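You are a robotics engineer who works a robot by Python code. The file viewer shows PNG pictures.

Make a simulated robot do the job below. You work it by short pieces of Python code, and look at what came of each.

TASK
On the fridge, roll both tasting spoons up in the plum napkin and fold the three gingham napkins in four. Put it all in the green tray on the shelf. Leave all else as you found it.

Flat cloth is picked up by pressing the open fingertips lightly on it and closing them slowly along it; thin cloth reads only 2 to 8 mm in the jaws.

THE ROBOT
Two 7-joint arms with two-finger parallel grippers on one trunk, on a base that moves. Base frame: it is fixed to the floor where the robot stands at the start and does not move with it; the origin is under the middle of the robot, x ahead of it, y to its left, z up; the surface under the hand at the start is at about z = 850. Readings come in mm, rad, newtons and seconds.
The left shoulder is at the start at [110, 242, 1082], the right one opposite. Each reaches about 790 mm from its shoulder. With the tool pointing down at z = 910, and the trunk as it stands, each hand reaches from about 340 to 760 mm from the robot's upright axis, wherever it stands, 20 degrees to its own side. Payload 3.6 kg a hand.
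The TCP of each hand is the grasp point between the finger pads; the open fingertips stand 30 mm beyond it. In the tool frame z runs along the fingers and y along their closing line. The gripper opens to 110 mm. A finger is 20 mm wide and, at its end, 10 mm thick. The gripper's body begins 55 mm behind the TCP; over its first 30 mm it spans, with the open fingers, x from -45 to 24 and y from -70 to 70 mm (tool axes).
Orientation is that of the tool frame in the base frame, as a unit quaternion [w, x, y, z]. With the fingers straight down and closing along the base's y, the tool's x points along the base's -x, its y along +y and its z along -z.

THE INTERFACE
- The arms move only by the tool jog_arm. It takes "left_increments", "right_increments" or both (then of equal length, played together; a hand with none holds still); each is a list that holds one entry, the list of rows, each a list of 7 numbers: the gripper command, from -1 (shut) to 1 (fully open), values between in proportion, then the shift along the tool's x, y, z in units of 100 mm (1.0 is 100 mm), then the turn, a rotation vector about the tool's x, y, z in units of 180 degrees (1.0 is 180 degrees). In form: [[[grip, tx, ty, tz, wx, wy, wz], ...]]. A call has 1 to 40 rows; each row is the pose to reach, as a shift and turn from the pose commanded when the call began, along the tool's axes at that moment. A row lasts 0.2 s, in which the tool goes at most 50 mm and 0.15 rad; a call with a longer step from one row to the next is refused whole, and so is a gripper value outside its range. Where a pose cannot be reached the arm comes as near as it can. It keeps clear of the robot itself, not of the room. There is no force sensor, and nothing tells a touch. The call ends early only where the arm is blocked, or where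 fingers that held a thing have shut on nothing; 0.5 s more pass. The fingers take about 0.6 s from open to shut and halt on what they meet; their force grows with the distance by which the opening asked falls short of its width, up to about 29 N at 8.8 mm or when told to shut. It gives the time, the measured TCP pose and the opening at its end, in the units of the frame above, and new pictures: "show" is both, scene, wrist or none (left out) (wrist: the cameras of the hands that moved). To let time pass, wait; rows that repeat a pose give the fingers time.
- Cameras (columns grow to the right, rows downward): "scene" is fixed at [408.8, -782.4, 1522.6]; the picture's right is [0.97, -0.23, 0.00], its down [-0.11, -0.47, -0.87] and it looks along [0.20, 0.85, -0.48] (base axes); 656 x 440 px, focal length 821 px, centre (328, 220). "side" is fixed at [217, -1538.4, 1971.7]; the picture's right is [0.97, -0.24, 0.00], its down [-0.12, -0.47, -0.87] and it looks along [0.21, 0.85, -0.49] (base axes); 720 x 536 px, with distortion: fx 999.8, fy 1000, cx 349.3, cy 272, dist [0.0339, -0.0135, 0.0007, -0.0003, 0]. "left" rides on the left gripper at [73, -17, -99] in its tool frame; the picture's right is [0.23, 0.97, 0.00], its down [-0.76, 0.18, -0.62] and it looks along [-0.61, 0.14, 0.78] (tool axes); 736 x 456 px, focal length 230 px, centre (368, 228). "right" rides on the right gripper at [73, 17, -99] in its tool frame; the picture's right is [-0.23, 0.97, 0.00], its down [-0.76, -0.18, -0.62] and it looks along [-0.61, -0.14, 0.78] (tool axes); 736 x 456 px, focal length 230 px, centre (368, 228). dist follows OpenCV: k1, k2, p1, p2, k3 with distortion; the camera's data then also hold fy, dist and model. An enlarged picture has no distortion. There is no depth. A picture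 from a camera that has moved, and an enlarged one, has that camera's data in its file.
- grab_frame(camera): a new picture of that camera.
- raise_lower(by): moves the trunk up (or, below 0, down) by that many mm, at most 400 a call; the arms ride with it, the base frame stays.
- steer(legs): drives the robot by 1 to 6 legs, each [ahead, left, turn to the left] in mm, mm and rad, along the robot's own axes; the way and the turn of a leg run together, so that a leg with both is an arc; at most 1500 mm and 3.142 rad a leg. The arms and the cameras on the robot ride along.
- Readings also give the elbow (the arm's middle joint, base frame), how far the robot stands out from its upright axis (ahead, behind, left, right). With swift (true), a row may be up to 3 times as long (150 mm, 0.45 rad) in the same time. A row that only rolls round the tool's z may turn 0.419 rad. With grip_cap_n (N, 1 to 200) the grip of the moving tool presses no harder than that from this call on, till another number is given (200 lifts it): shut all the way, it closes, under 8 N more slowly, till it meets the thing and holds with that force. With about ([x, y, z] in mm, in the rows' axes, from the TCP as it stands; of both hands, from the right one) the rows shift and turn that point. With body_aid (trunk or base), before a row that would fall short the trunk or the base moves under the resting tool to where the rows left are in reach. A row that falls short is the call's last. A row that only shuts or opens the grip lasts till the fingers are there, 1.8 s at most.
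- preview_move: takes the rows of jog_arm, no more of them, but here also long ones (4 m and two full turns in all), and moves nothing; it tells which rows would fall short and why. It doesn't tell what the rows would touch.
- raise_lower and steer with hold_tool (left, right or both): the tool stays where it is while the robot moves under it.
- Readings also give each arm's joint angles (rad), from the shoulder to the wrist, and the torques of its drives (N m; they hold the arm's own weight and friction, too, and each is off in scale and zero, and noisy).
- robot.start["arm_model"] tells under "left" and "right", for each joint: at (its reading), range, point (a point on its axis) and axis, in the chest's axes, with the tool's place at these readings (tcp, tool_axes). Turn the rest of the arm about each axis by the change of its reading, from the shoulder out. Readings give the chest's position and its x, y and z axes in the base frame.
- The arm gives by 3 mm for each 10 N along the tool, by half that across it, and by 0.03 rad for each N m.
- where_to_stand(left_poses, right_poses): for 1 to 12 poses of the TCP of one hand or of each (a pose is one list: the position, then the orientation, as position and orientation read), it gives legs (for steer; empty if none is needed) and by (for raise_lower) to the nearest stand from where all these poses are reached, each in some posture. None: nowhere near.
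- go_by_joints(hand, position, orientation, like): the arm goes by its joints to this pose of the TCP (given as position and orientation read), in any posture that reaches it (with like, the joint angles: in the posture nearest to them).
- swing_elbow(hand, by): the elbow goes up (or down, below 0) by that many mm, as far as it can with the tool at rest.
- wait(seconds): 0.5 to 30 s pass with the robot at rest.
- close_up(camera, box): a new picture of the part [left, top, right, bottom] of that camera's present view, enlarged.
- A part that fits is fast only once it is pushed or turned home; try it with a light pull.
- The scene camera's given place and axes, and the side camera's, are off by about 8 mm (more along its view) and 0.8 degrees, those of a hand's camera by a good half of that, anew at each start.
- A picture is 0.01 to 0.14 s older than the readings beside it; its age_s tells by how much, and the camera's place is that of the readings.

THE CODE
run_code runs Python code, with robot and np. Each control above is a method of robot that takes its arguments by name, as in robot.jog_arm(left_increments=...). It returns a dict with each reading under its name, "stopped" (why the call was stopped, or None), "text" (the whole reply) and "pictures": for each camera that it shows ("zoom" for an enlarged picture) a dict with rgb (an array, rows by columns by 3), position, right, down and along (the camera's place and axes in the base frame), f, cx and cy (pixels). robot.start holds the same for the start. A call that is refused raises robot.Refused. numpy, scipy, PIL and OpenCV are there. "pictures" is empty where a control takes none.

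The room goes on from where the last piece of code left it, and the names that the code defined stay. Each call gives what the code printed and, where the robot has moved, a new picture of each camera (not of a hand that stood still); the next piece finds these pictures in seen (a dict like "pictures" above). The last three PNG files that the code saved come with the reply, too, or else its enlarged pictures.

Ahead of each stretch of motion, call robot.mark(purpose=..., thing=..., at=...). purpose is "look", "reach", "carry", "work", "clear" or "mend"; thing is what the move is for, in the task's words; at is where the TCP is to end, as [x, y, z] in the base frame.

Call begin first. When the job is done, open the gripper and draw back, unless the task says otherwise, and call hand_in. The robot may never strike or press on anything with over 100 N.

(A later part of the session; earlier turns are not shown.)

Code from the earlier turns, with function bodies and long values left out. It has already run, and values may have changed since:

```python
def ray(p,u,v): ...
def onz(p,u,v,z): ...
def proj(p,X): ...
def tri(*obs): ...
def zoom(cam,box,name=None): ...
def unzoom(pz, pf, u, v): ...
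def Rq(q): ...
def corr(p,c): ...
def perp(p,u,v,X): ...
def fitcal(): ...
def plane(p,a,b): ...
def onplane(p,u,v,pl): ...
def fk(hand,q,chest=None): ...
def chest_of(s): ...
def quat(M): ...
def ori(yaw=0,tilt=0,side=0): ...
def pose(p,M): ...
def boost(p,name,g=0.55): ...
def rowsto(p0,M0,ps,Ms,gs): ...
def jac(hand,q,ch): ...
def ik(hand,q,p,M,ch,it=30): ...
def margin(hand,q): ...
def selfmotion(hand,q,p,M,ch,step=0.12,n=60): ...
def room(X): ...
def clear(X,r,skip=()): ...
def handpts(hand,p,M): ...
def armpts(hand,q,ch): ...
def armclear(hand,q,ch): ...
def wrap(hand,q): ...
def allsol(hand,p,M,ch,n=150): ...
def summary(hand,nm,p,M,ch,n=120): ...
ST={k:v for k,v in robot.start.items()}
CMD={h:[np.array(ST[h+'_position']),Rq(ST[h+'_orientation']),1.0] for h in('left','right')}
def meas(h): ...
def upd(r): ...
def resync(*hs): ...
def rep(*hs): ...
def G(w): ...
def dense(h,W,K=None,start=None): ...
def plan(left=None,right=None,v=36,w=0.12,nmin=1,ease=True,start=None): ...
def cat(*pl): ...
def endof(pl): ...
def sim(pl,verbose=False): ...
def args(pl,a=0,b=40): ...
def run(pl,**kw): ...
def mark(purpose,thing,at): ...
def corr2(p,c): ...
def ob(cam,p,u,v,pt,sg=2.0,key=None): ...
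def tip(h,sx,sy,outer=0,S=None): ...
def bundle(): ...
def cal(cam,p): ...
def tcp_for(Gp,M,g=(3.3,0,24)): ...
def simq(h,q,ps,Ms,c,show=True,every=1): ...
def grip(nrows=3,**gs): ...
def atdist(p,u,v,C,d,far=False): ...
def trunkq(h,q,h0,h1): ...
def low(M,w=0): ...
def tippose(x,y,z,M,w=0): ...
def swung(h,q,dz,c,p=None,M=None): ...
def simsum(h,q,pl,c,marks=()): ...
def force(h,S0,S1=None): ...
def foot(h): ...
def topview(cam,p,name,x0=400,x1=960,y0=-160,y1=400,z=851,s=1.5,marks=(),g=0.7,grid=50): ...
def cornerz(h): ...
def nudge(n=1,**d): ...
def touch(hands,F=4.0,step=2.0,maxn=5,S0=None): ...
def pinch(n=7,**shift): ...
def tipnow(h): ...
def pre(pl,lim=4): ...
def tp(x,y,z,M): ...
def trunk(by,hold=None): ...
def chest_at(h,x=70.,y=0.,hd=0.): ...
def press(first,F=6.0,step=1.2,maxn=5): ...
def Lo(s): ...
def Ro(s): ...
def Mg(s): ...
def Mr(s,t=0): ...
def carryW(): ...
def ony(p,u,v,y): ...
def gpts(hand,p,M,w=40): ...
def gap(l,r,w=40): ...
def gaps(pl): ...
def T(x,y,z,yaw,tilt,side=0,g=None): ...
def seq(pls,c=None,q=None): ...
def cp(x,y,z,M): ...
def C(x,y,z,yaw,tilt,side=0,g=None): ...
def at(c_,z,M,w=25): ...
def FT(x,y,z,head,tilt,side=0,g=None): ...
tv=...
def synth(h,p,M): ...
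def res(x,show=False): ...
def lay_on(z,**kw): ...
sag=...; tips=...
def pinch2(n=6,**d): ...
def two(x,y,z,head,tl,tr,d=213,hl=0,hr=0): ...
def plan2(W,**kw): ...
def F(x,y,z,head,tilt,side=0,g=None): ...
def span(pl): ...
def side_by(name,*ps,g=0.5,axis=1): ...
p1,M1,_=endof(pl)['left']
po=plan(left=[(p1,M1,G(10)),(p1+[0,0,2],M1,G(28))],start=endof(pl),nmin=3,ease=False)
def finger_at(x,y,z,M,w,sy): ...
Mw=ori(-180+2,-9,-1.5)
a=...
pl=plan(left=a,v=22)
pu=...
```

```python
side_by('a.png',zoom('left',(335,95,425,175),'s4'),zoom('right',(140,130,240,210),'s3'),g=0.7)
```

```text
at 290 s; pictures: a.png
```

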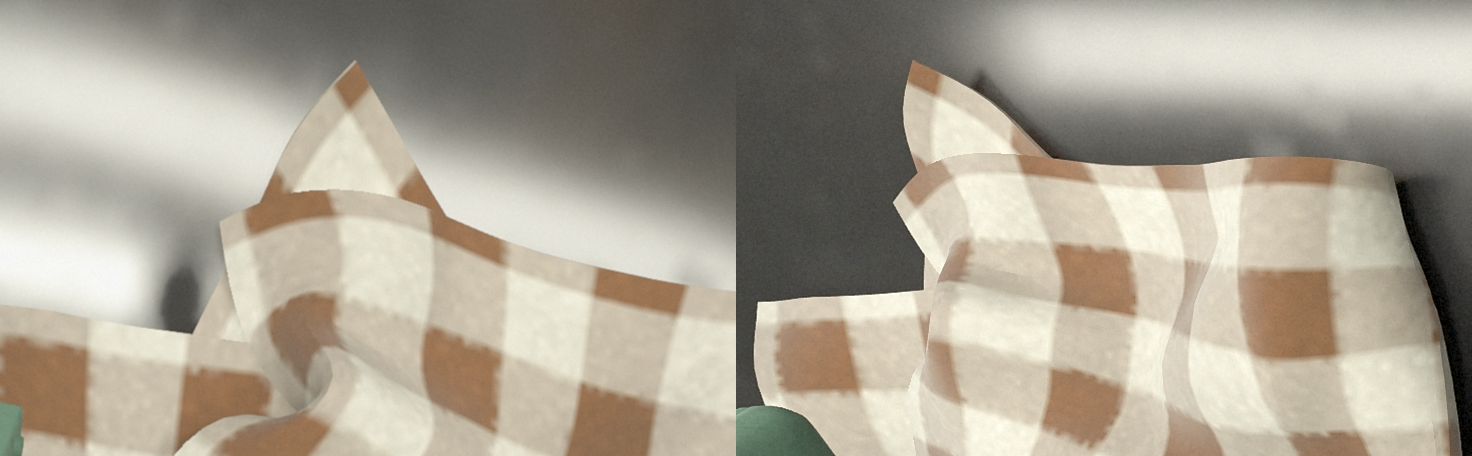

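```python
pl=plan(left=[F(620,149,885,0,24,0,G(34)),F(624,149,860,0,24,0,G(32)),F(624,149,845.5,0,24,0,G(32))],v=24)
if pre(pl):
    mark('mend','brown gingham napkin',pl['left'][0][-1]); run(pl); sag()
    side_by('b.png',zoom('left',(290,125,470,245),'s4'),g=0.6)
    pinch2(5,left=(0,[0,0,0]))
    if ST['left_grip_width']>0.8:
        pl=plan(left=[F(618,140,880,0,25),F(600,100,950,0,30),F(590,85,1000,0,34)],v=26)
        print(min(gap((p,M),CMD['right']) for p,M in zip(*pl['left'][:2])))
        if pre(pl): run(pl)
    side_by('a.png',zoom('left',(200,80,540,310),'s4'),zoom('right',(30,130,330,330),'s3'),g=0.6)
```

```text
sim left 6 margin (0.62, 4, 0) {} end q [ 1.43  0.58 -1.69  1.67  1.3  -1.39 -1.49] elb [ 400.  389. 1125.]
left p [621.7 148.3 877.2] err [ 0.8 -0.7  0.2] rot 0.006 w 32.3 q [ 1.43  0.58 -1.68  1.67  1.3  -1.4  -1.48] elb [ 400.  388. 1124.] ('fridge', 64)
t 291.4 chest [114.3, -0.0, 1204.8] base [70.2, -1.0, 0.0]
left cmd 845.5 meas 845.7
right cmd 962.0 meas 960.2
left p [620.8 149.5 877. ] err [-0.1  0.5  0. ] rot 0.008 w 2.0 q [ 1.43  0.58 -1.68  1.67  1.29 -1.4  -1.48] elb [ 400.  389. 1124.] ('fridge', 64)
t 293.9 chest [114.1, 0.3, 1204.7] base [70.2, -1.0, 0.0]
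34.1
sim left 9 margin (0.53, 4, 8) {'shelf': (28, 6)} end q [ 1.72  0.51 -1.64  1.99  1.52 -1.77 -1.06] elb [ 420.  369. 1206.]
left p [ 581.8   85.  1028.3] err [ 0.3  0.  -2.2] rot 0.008 w 2.0 q [ 1.73  0.51 -1.66  2.    1.5  -1.75 -1.05] elb [ 421.  369. 1208.] ('shelf', 33)
t 296.2 chest [115.0, 0.1, 1205.0] base [70.3, -1.0, 0.0]
at 297 s; pictures: scene, left, side, b.png, a.png
```

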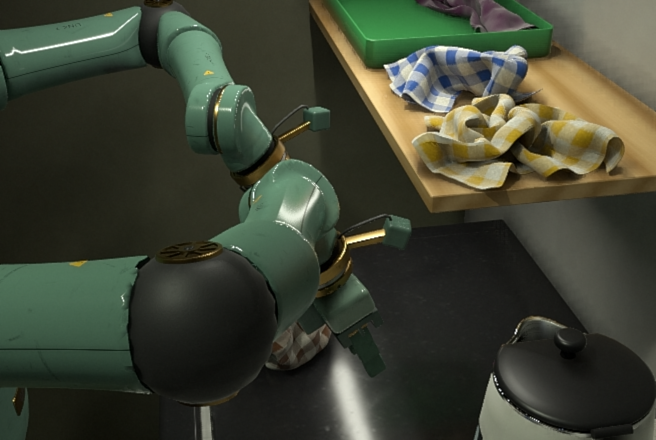

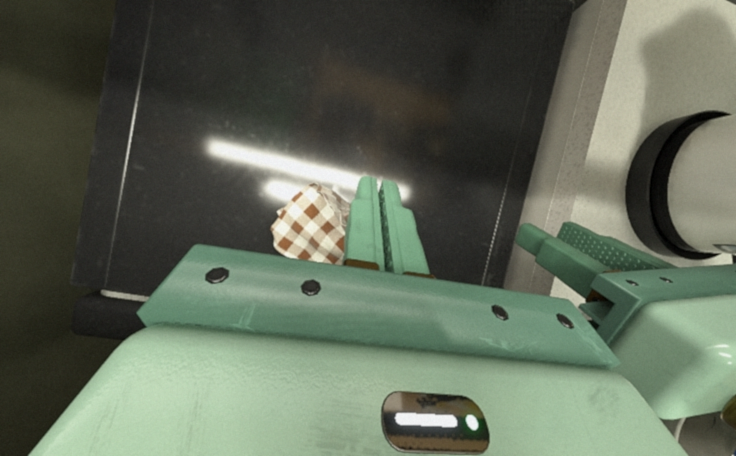

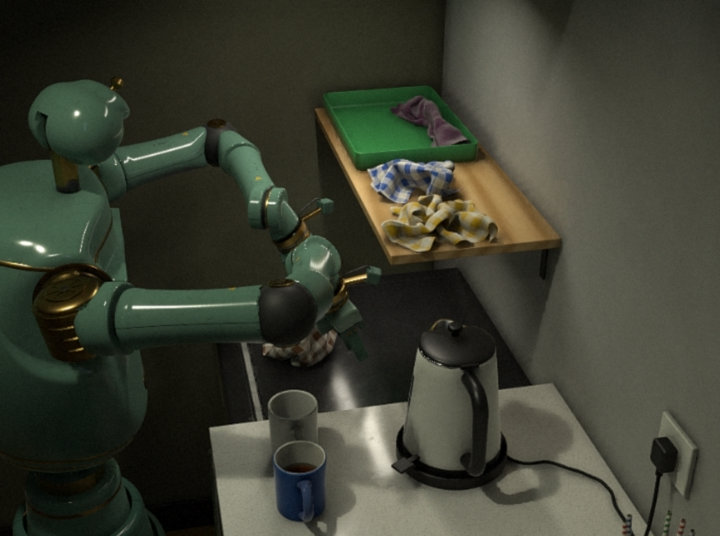

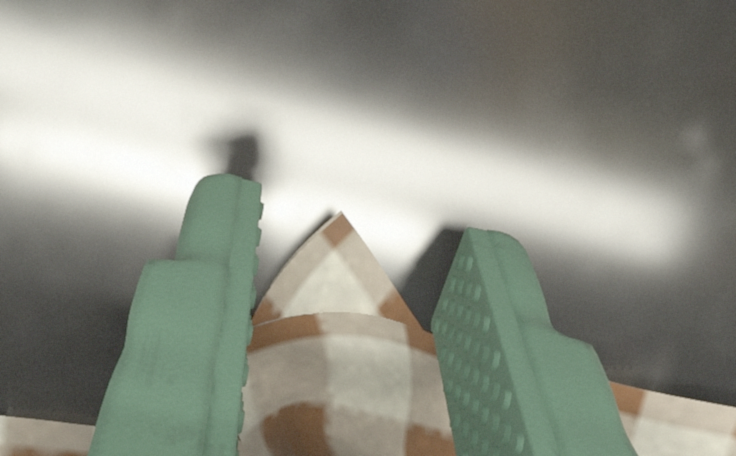

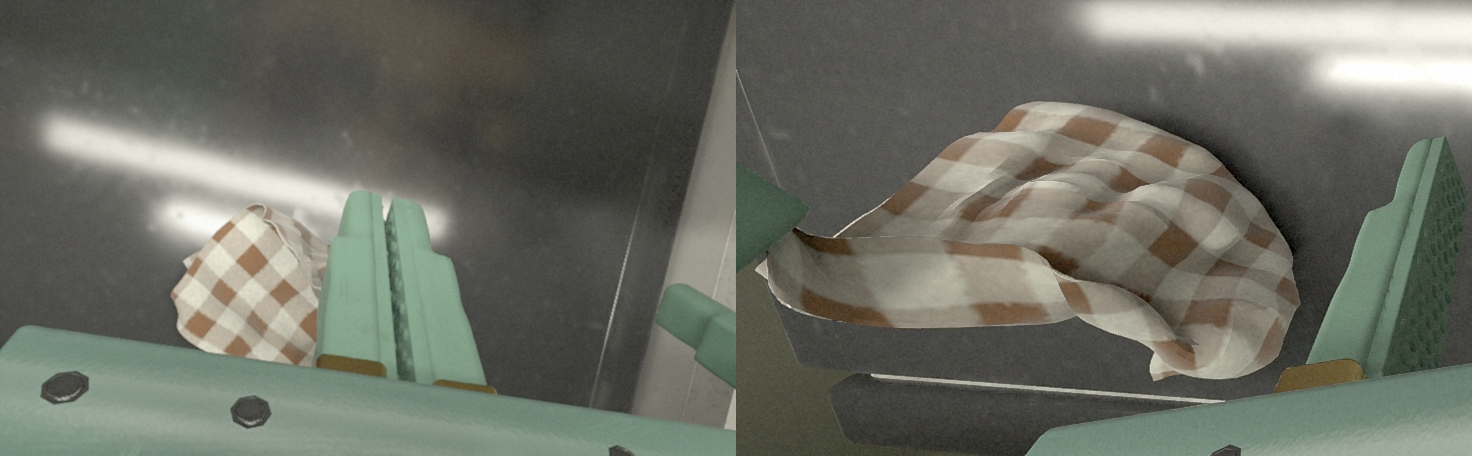

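```python
pl=plan(left=[F(572,115,1090,0,38),F(570,150,1175,0,42)],v=32)
if pre(pl): run(pl)
side_by('a.png',zoom('left',(200,80,540,310),'s4'),zoom('right',(0,100,360,340),'s3'),g=0.6)
side_by('b.png',zoom('scene',(200,60,420,390),'s1'),g=0.55)
```

```text
sim left 8 margin (0.37, 4, 5) {'shelf': (38, 0)} end q [ 2.09  0.73 -1.5   2.13  1.88 -1.91 -1.13] elb [ 366.  429. 1300.]
left p [ 556.7  149.6 1202.2] err [-0.7 -0.4 -1.8] rot 0.006 w 2.0 q [ 2.09  0.73 -1.5   2.14  1.87 -1.91 -1.12] elb [ 366.  429. 1299.] ('wallL', 93)
t 299.1 chest [114.9, 0.1, 1205.0] base [70.3, -1.0, 0.0]
at 301 s; pictures: scene, left, side, a.png, b.png
```

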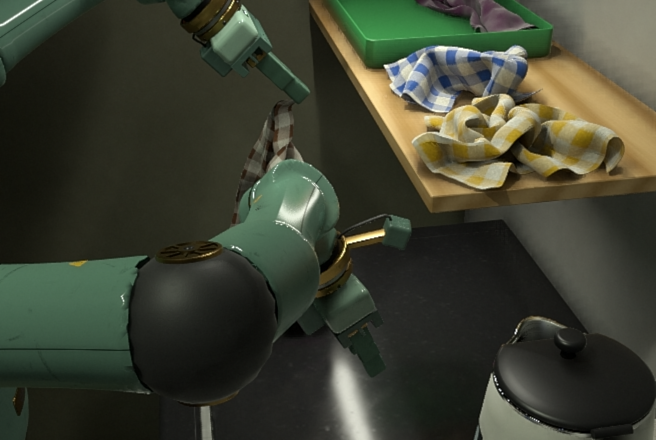

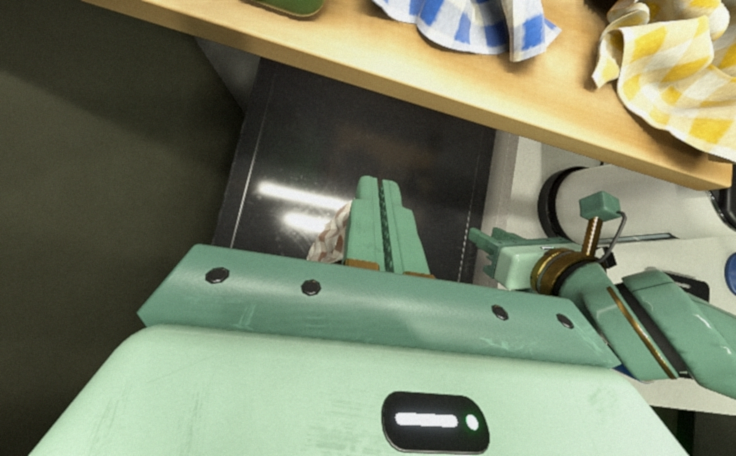

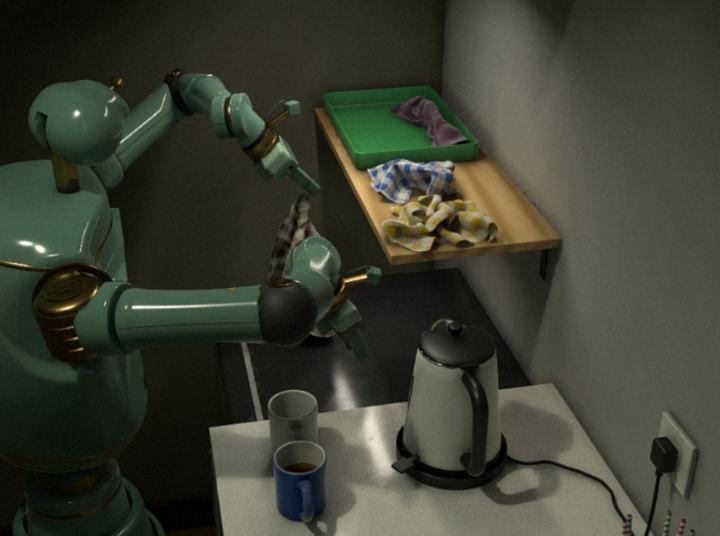

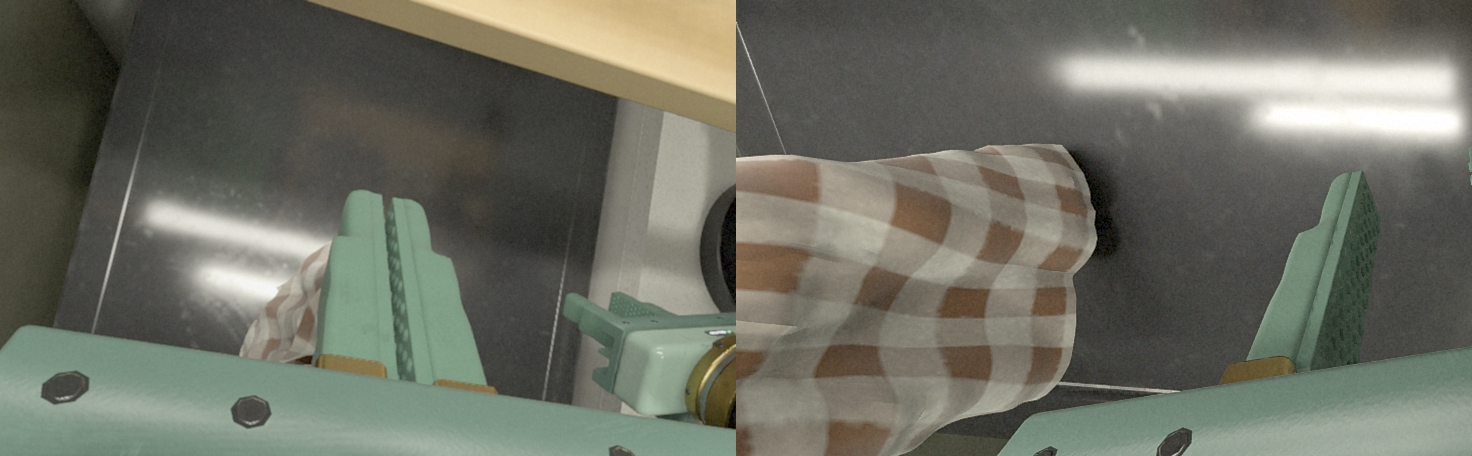

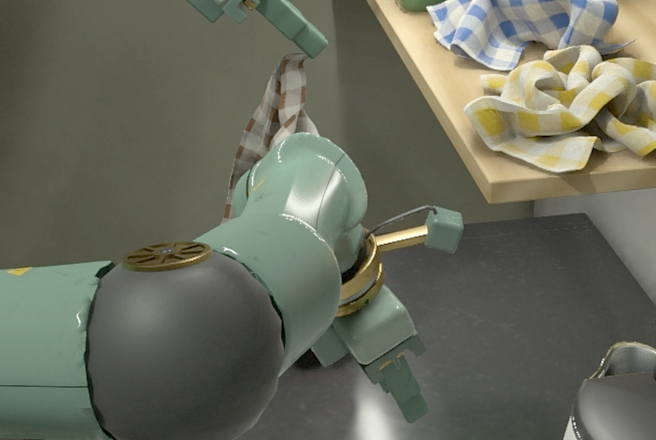

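```python
pl=plan(right=[F(430,-75,1010,35,30,0,G(28))],v=34)
print(min(gap(CMD['left'],(p,M)) for p,M in zip(*pl['right'][:2])))
if pre(pl):
    mark('look','brown gingham napkin',pl['right'][0][-1]); run(pl)
side_by('b.png',zoom('scene',(190,80,400,230),'s1'),zoom('scene',(190,220,400,370),'s2'),g=0.5,axis=0)
```

```text
136.9
sim right 7 margin (-0.01, 4, 6) {'shelf': (26, 0)} end q [ 2.01  0.66 -1.86  2.52 -2.43  1.39  0.99] elb [ 387. -411. 1275.]
preview: right hand would fall short: row 7 (row 7: joint 4 at its end (1 is at the shoulder); short by 5.0 mm and 0.017 rad; the last pose is in reach with the trunk moved by 50.0 mm; with body_aid the robot looks for a place from which the rows are in reach)
NOT RUN
at 301 s; pictures: scene, side, b.png
```

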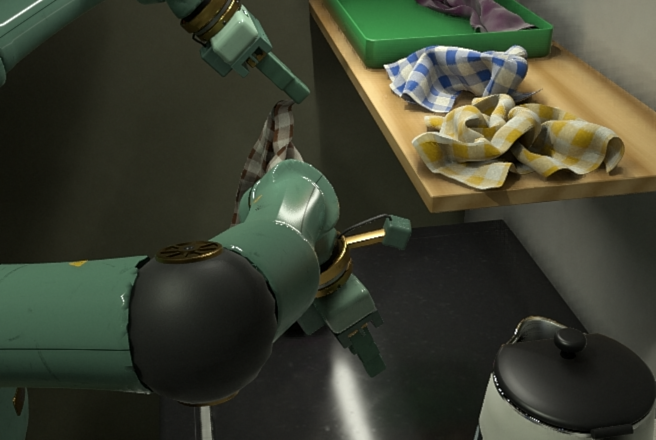

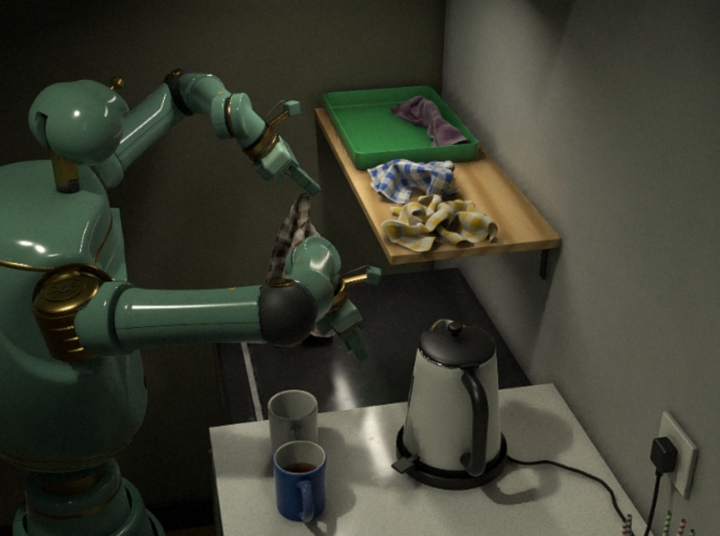

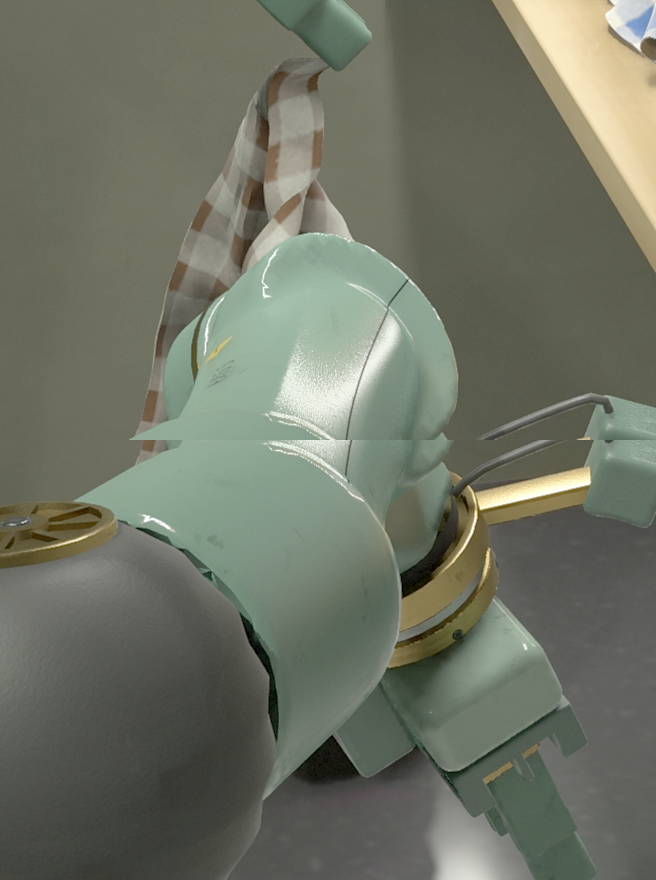

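```python
pl=plan(left=[F(598,172,1105,8,46),F(645,212,1020,10,55),F(722,265,945,10,52)],v=28)
if pre(pl):
    mark('mend','brown gingham napkin',pl['left'][0][-1]); run(pl)
    tv(400,780,-40,330,s=2.0,z=853,name='b.png')
```

```text
sim left 13 margin (0.34, 4, 3) {'shelf': (19, 9)} end q [ 1.58  0.79 -1.77  1.71  0.83 -1.24 -1.29] elb [ 372.  443. 1169.]
left p [704.6 262.  969.8] err [-0.2  0.  -1.5] rot 0.01 w 2.0 q [ 1.57  0.79 -1.77  1.71  0.81 -1.24 -1.28] elb [ 371.  444. 1167.] ('shelf', 41)
t 303.9 chest [114.9, 0.1, 1205.0] base [70.2, -1.0, 0.0]
at 304 s; pictures: scene, left, side, b.png
```

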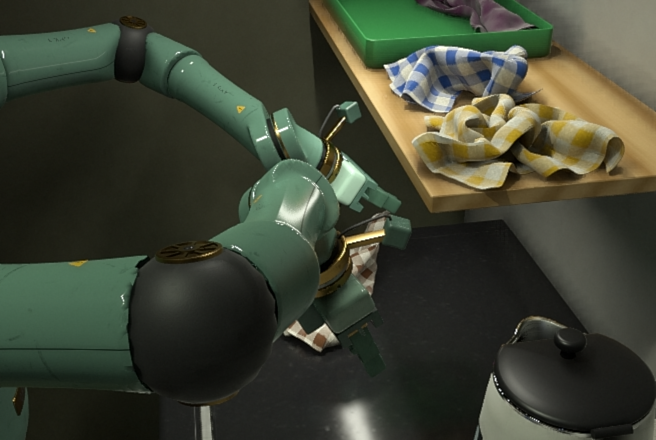

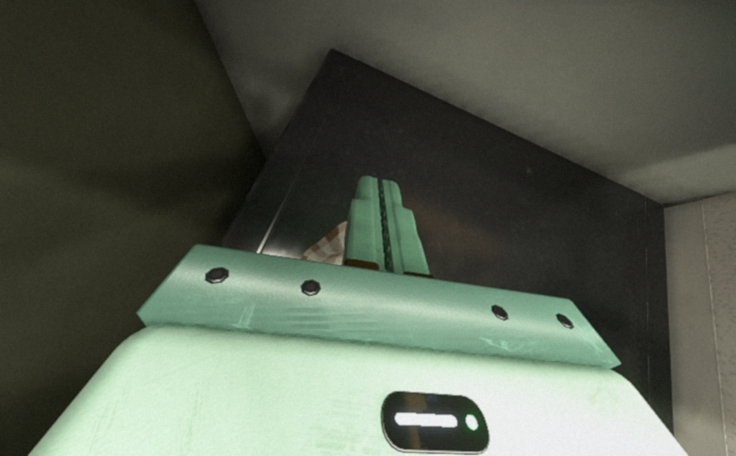

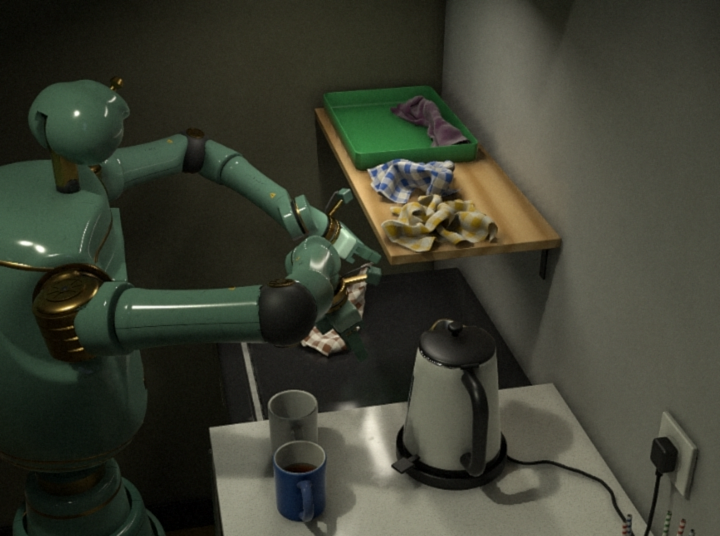

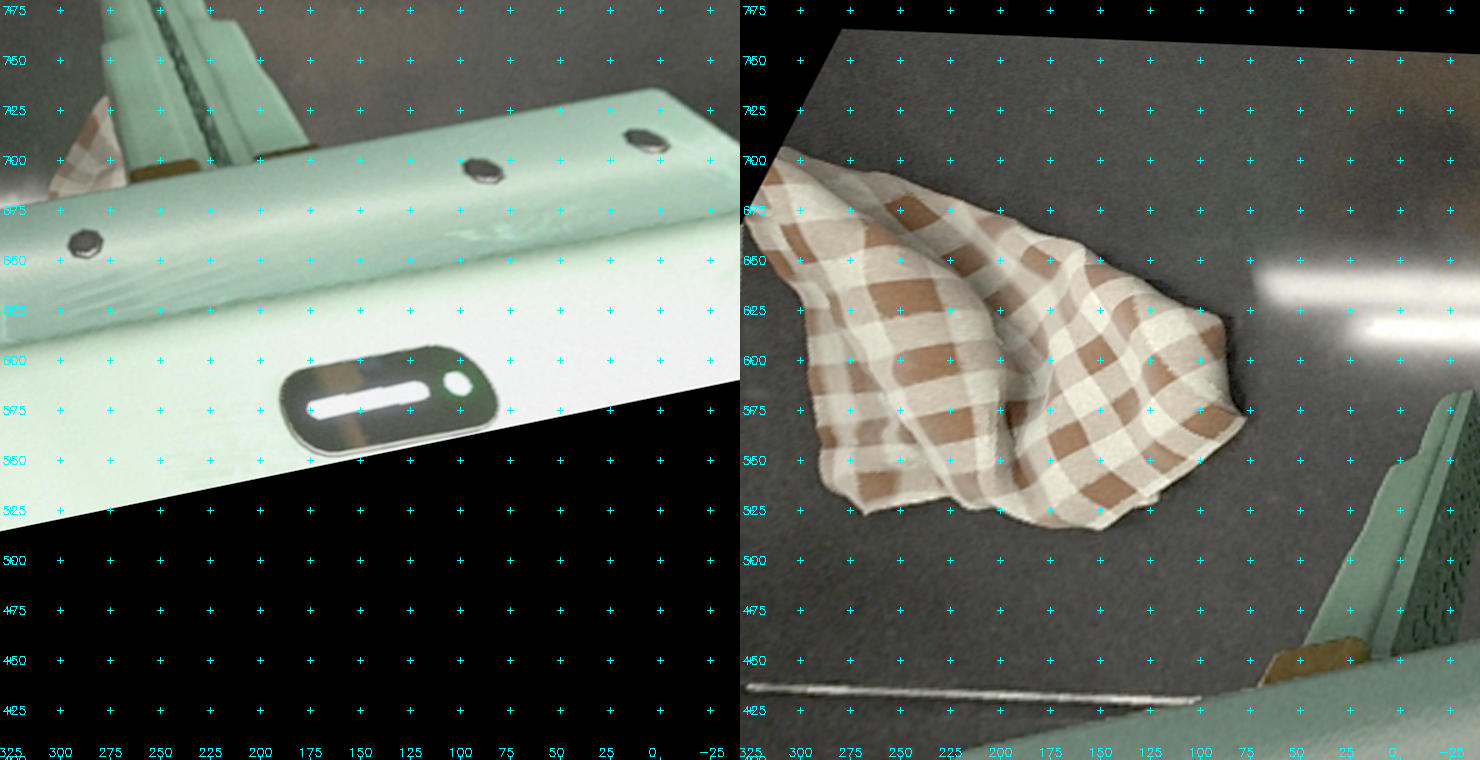

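```python
side_by('a.png',zoom('right',(0,60,260,260),'s3'),g=0.6)
side_by('b.png',zoom('right',(130,140,250,250),'s2'),zoom('right',(50,160,170,250),'s4'),g=0.6)
side_by('c.png',zoom('scene',(275,295,365,360),'s1'),zoom('side',(290,305,370,365),'s0'),g=0.55)
```

```text
at 304 s; pictures: a.png, b.png, c.png
```

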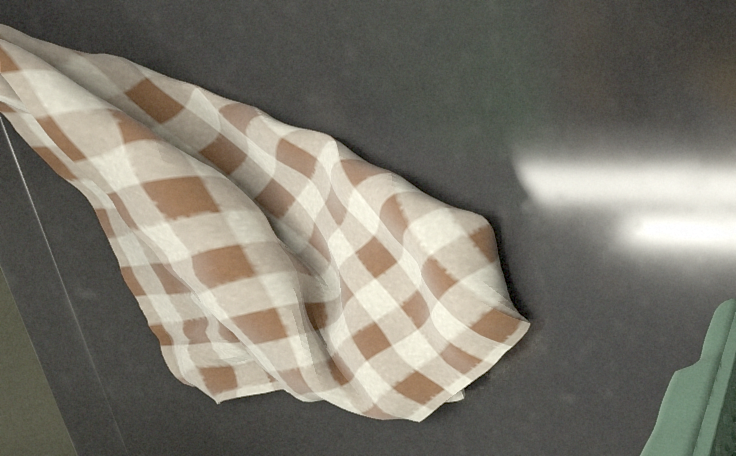

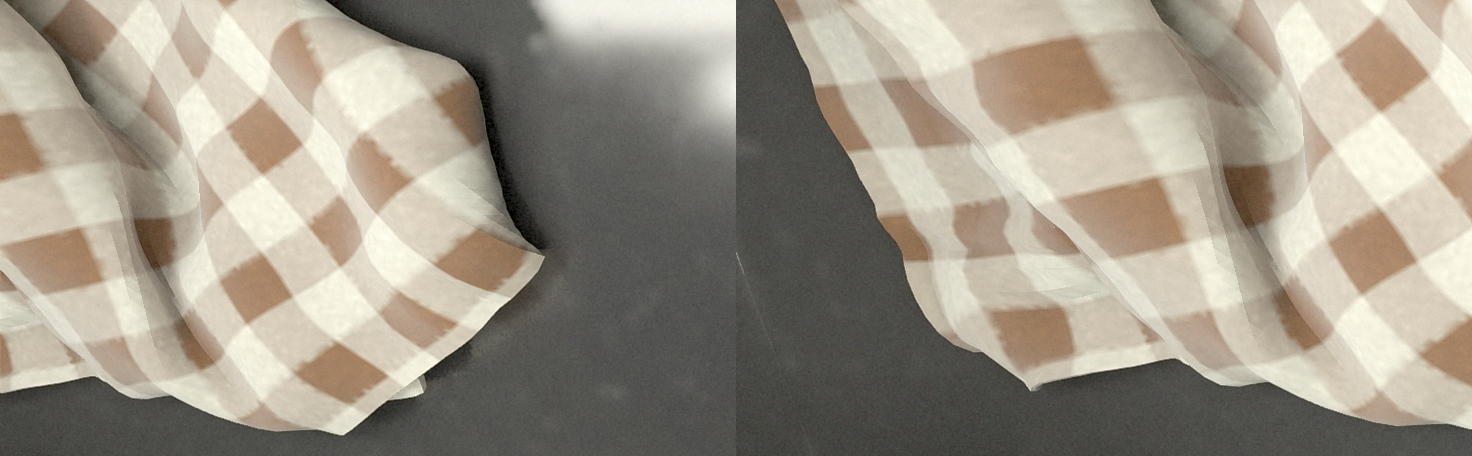

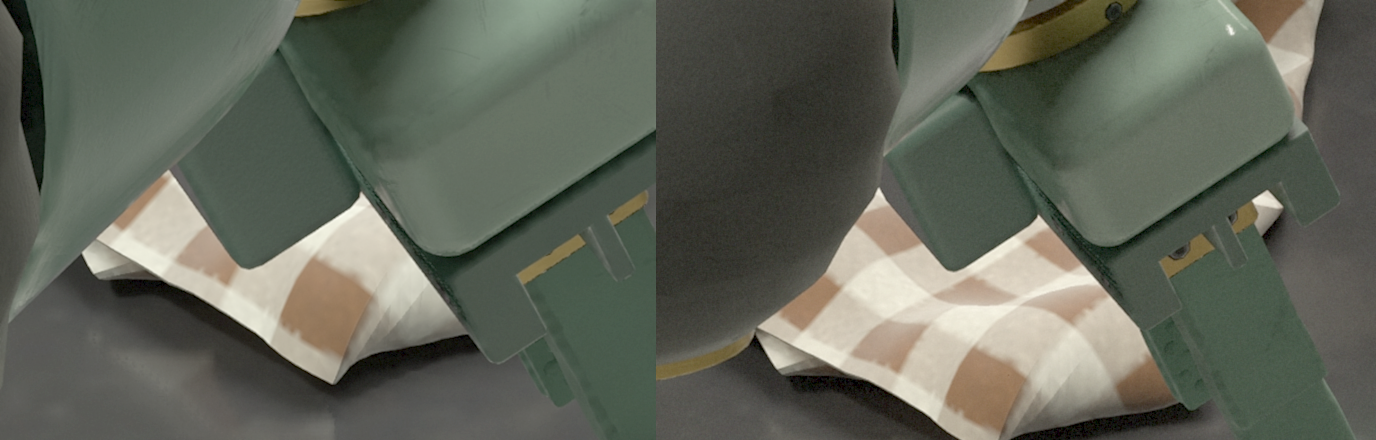

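```python
pl=plan(left=[F(735,272,920,8,38),F(748,276,895,8,26)],right=[F(555,60,965,50,25,0,G(28)),F(528,235,905,88,36,0,G(26))],v=34,w=0.12)
print(gaps(pl))
if pre(pl):
    mark('mend','brown gingham napkin',F(540,262,850,88,35)[0]); run(pl)
    tv(470,680,150,340,s=3.6,z=852,name='b.png',cams=('right',))
```

```text
40.5
sim left 13 margin (0.78, 3, 5) {'shelf': (10, 12), 'trF': (36, 10)} end q [ 1.6   0.57 -1.76  1.13  1.57 -1.16 -1.98] elb [ 410.  387. 1169.]
sim right 13 margin (0.21, 2, 12) {'shelf': (21, 0)} end q [ 1.52 -0.19 -1.72  1.12 -1.75  0.91 -0.53] elb [ 429. -154. 1144.]
left p [744.3 275.6 924.8] err [ 0.4  0.2 -1.5] rot 0.003 w 2.0 q [ 1.61  0.58 -1.77  1.14  1.56 -1.15 -1.98] elb [ 409.  388. 1170.] ('shelf', 12)
right p [527.6 225.4 933. ] err [-0.1 -0.1 -2.1] rot 0.001 w 26.4 q [ 1.51 -0.19 -1.71  1.12 -1.77  0.91 -0.52] elb [ 429. -155. 1141.] ('mugW', 87)
t 307.0 chest [115.2, 0.1, 1204.8] base [70.2, -1.0, 0.0]
at 307 s; pictures: scene, right, left, side, b.png
```

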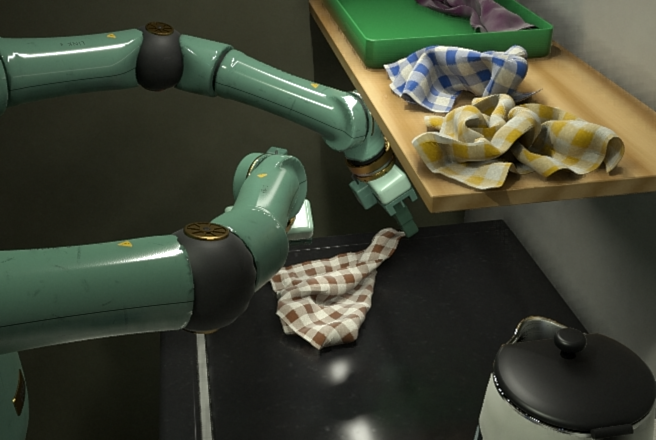

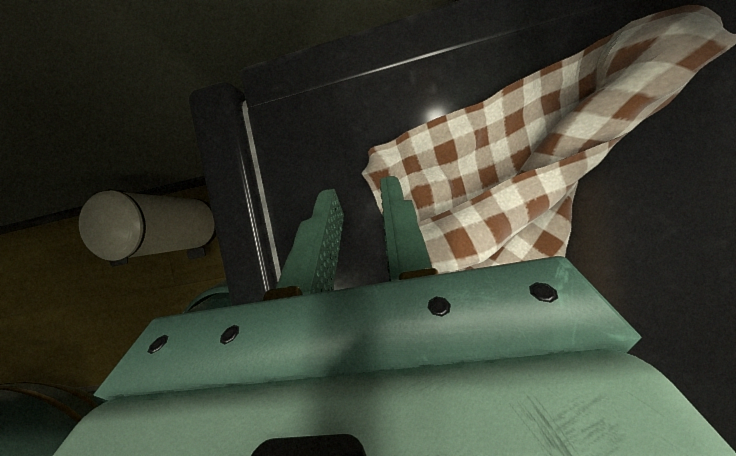

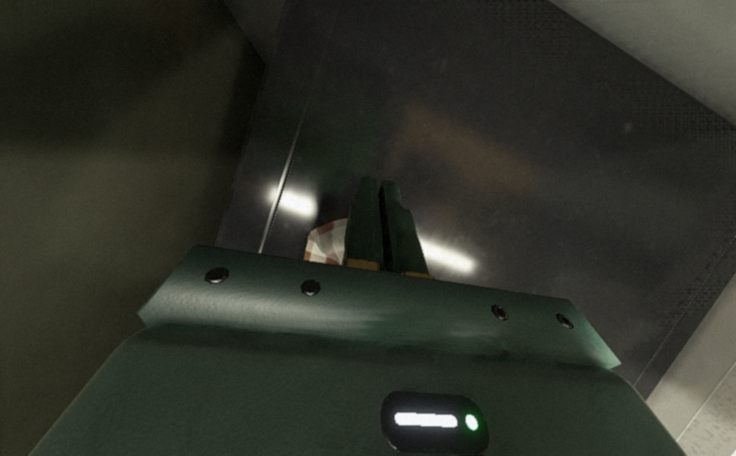

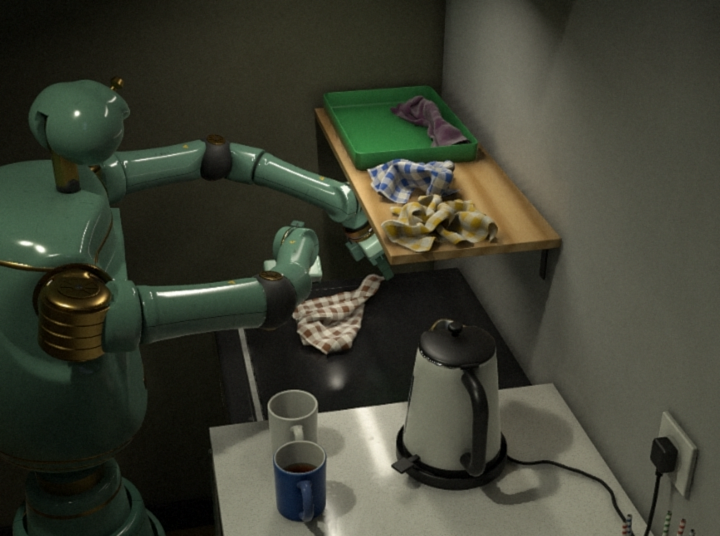

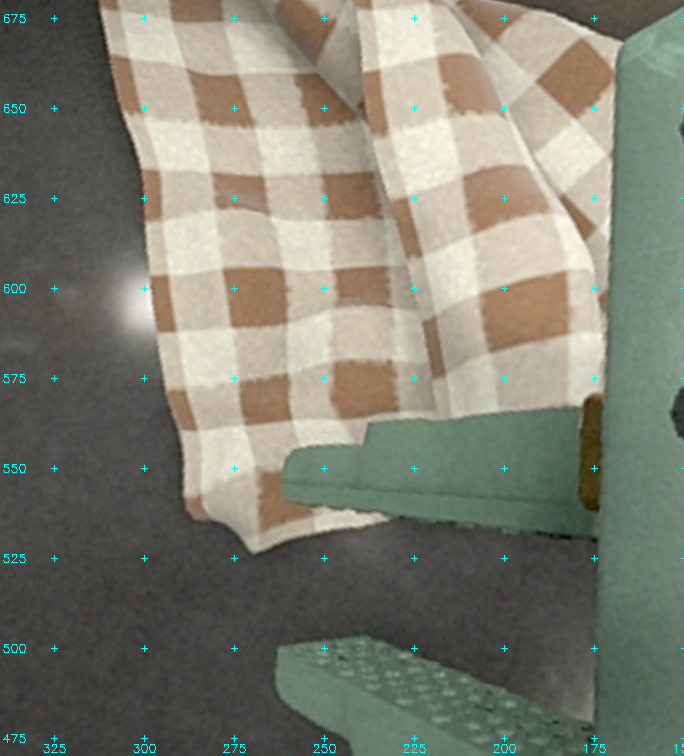

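```python
pl=plan(right=[F(546,266,868,92,36,0,G(26)),F(548,273,847.5,92,36,0,G(26))],v=20)
print(min(gap(CMD['left'],(p,M)) for p,M in zip(*pl['right'][:2])))
if pre(pl):
    run(pl); sag(); tips('a.png',('right',))
```

```text
39.6
sim right 6 margin (-0.11, 2, 5) {} end q [ 1.32 -0.51 -1.58  0.42 -1.67  1.01 -1.12] elb [ 373.  -63. 1105.]
preview: right hand would fall short: row 5, 6 (row 5: joint 2 at its end (1 is at the shoulder); short by 12.0 mm and 0.0 rad; the last pose is in reach with the trunk moved by -100.0 mm; with body_aid the robot looks for a place from which the rows are in reach)
NOT RUN
at 307 s; pictures: scene, side
```

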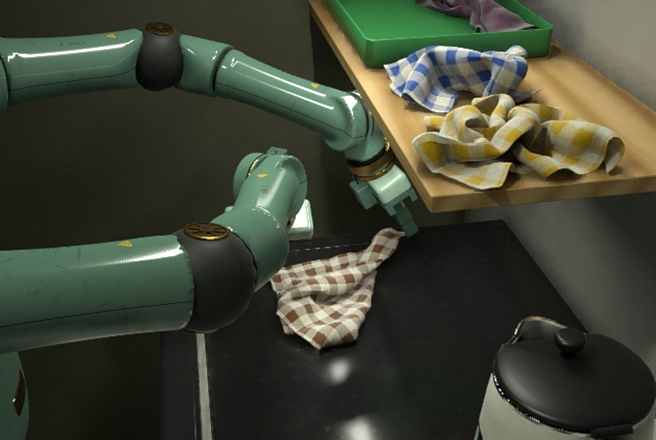

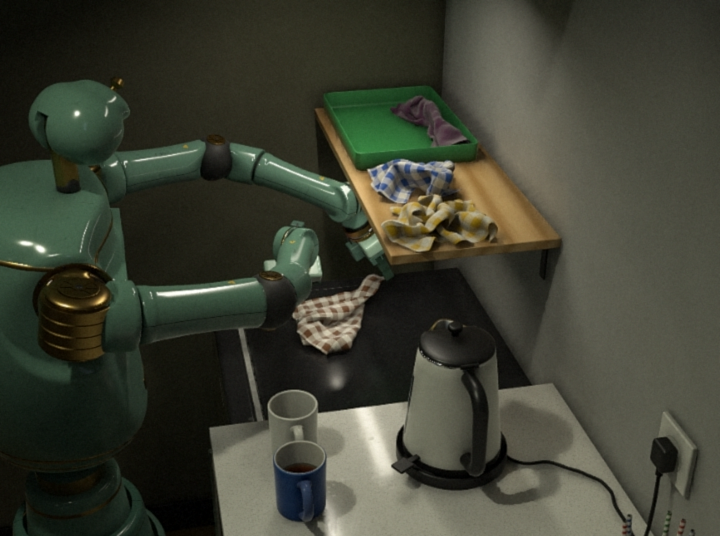

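```python
pl=plan(right=[F(543,263,870,76,44,0,G(26)),F(547,272,847.5,76,45,0,G(26))],v=20)
print(min(gap(CMD['left'],(p,M)) for p,M in zip(*pl['right'][:2])))
if pre(pl):
    run(pl); sag(); tips('a.png',('right',))
```

```text
46.5
sim right 6 margin (0.13, 2, 5) {'fridge': (38, 5)} end q [ 1.32 -0.28 -1.73  0.94 -1.93  0.62 -0.25] elb [ 404. -129. 1090.]
right p [543.1 256.5 880.2] err [-0.5 -1.8  4.4] rot 0.011 w 26.4 q [ 1.33 -0.26 -1.73  0.96 -1.94  0.62 -0.24] elb [ 405. -132. 1091.] ('fridge', 42)
t 308.5 chest [113.3, -1.1, 1205.4] base [70.2, -1.0, 0.0]
left cmd 895.0 meas 894.9
right cmd 847.5 meas 852.0
at 309 s; pictures: scene, right, side, a.png
```

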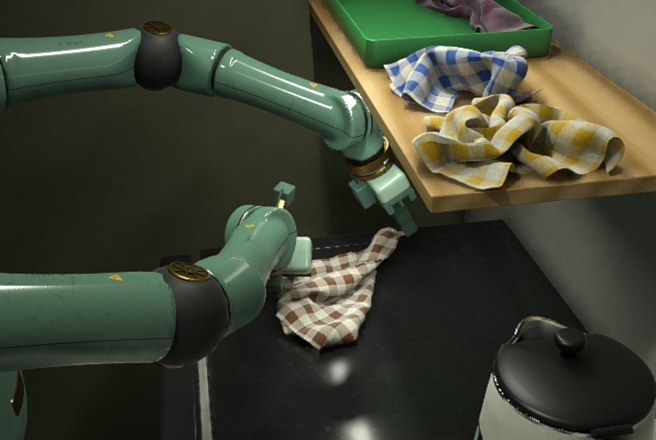

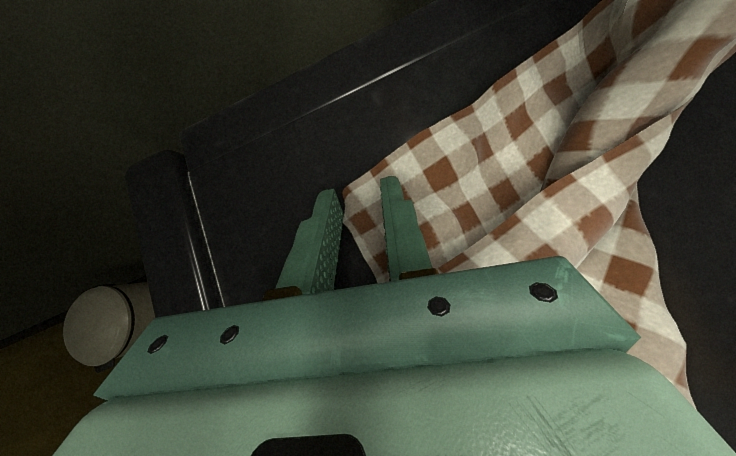

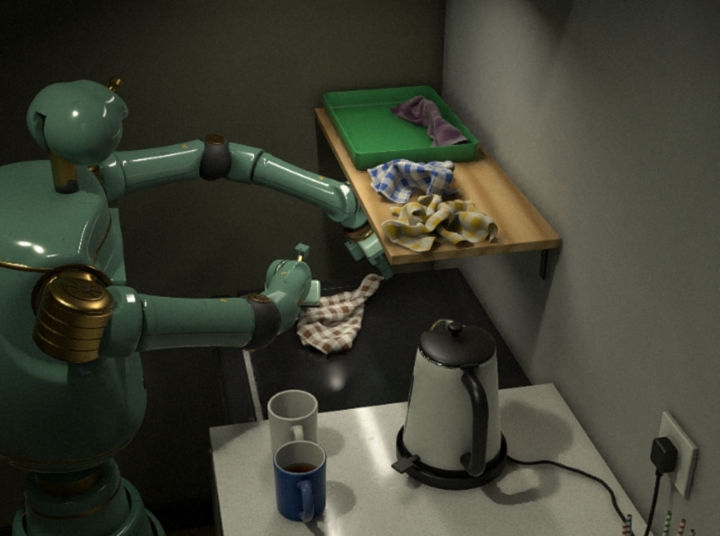

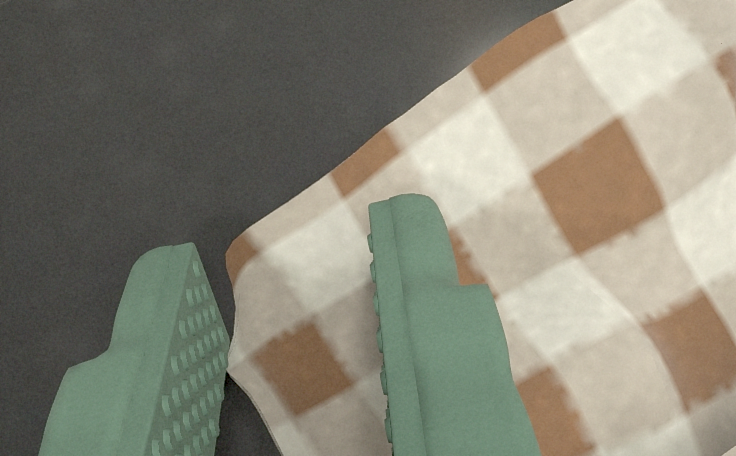

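```python
pinch2(5,right=(0.5,[0,0,0]))
def TR(x,y,z,yaw,tilt,side=0,g=None):
    M=ori(yaw,tilt,side); return (np.array([x,y,z],float)-M@[-10,0,30],M,g)
WL=[F(738,276,915,8,34),F(660,266,975,6,42),F(565,240,1085,2,32),F(520,215,1158,0,18)]
WR=[TR(540,235,890,-100,-42),TR(515,120,975,-72,-28),TR(505,18,1085,-35,-10),TR(512,-25,1158,-8,2)]
pl=plan(left=WL,right=WR,v=32); print(span(pl),gaps(pl))
if ST['right_grip_width']>1.2 and pre(pl):
    mark('work','brown gingham napkin',pl['left'][0][-1]); run(pl)
    side_by('b.png',zoom('scene',(150,70,400,220),'s1'),zoom('scene',(150,220,400,370),'s2'),g=0.5,axis=0)
```

```text
right p [543.2 258.2 880.3] err [-0.4 -0.1  4. ] rot 0.016 w 1.7 q [ 1.33 -0.26 -1.73  0.96 -1.95  0.61 -0.24] elb [ 406. -132. 1090.] ('fridge', 41)
t 310.2 chest [113.9, -0.5, 1204.8] base [70.3, -1.0, 0.0]
[206, 204, 203, 201, 201, 202, 205, 209, 212, 216, 220, 224, 228, 232, 235, 237, 239, 240, 240] 18.7
sim left 19 margin (0.34, 4, 12) {'shelf': (7, 7), 'wallL': (34, 11), 'trF': (37, 7)} end q [ 2.32  0.87 -1.75  2.02  2.36 -1.87 -1.43] elb [ 317.  462. 1327.]
sim right 19 margin (0.17, 2, 0) {'shelf': (40, 10)} end q [ 2.33  0.25 -1.79  1.61 -1.58  1.82 -2.3 ] elb [ 388. -292. 1378.]
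left p [ 518.7  212.4 1188. ] err [-1.5 -2.6 -1.6] rot 0.008 w 2.3 q [ 2.31  0.87 -1.74  2.04  2.36 -1.86 -1.4 ] elb [ 319.  463. 1327.] ('wallL', 60)
right p [ 501.   -22.4 1186.2] err [-0.1  1.1 -1.4] rot 0.004 w 1.7 q [ 2.32  0.25 -1.78  1.62 -1.58  1.82 -2.28] elb [ 389. -292. 1378.] ('shelf', 110)
t 314.5 chest [114.8, 0.5, 1205.5] base [70.2, -1.0, 0.0]
at 316 s; pictures: scene, right, left, side, b.png
```

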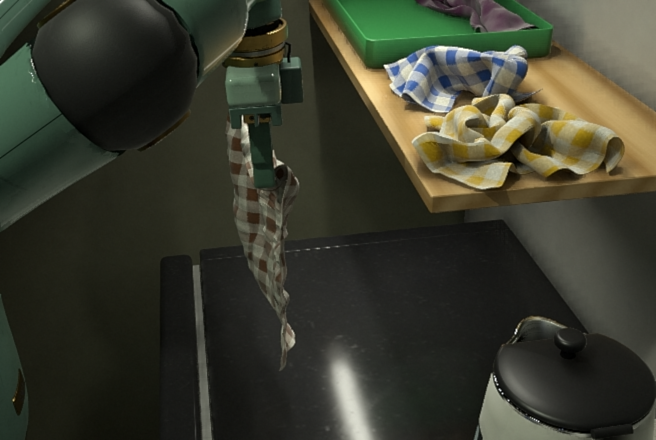

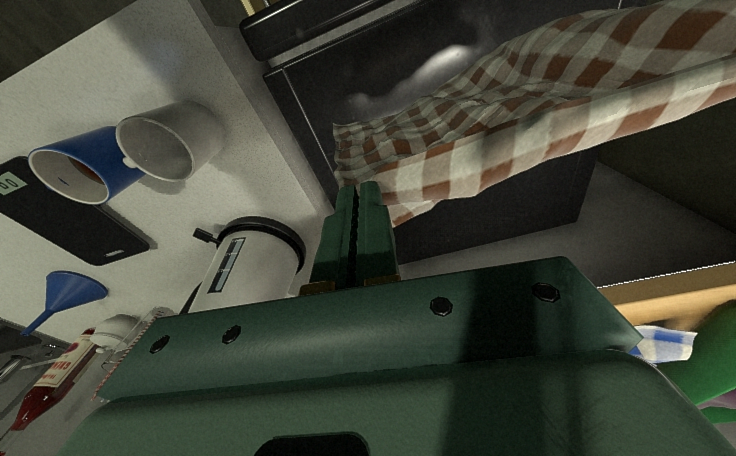

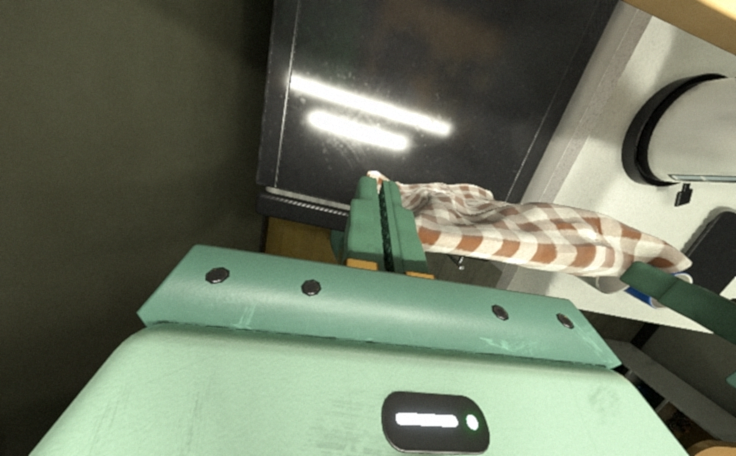

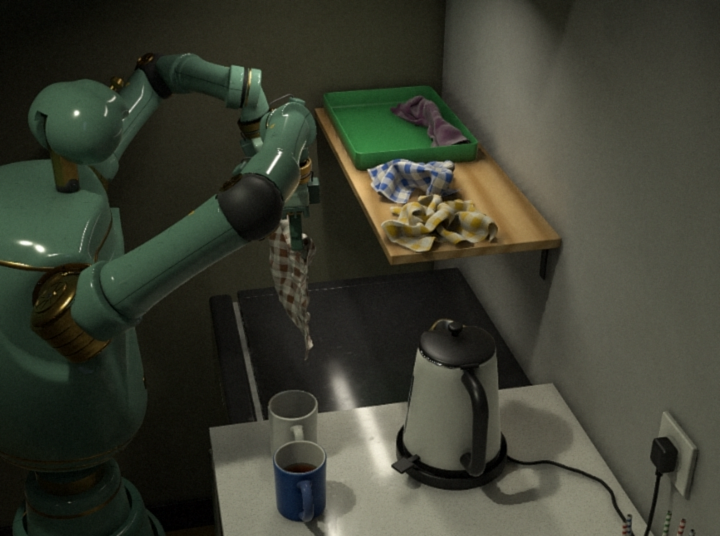

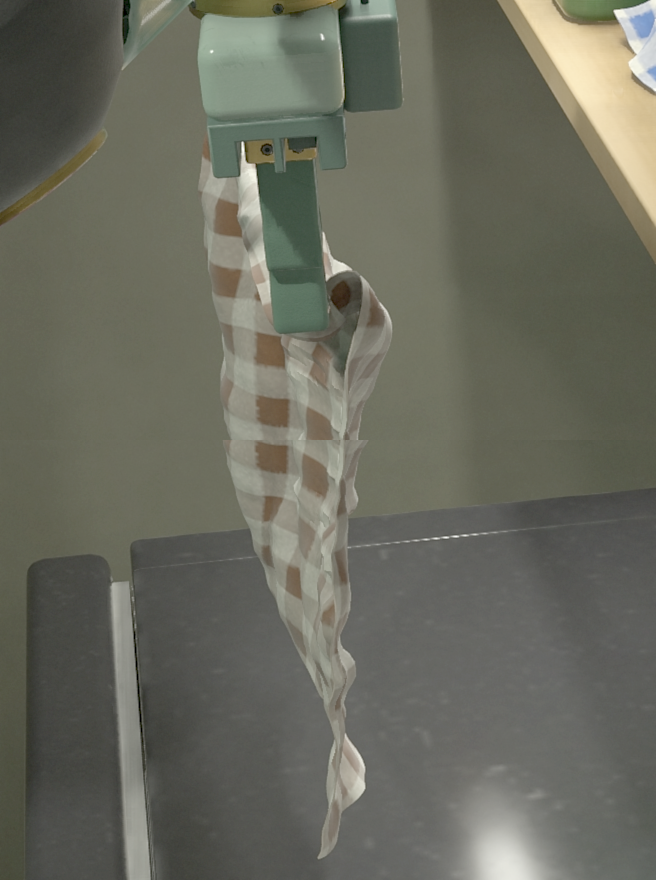

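```python
Sx={c:cal(c,seen[c]) for c in seen}
print('A',tri((Sx['scene'],281,370),(Sx['left'],492,192)),tri((Sx['scene'],281,370),(Sx['right'],333,124)))
for z in(870,890,910): print(z,onz(Sx['left'],374,173,z).round(),onz(Sx['left'],492,192,z).round(),onz(Sx['right'],333,124,z).round(),onz(Sx['scene'],281,370,z).round())
side_by('a.png',zoom('left',(340,140,540,270),'s4'),zoom('right',(310,60,510,220),'s3'),g=0.6)
```

```text
A (array([518.212, -29.127, 917.715]), [10.3, 10.3]) (array([504.276, -64.266, 947.463]), [1.1, 1.1])
870 [511. 178. 870.] [525. -63. 870.] [523. -81. 870.] [516.  30. 870.]
890 [513. 180. 890.] [527. -50. 890.] [518. -77. 890.] [512.   6. 890.]
910 [515. 183. 910.] [528. -36. 910.] [514. -72. 910.] [509. -19. 910.]
at 317 s; pictures: a.png
```

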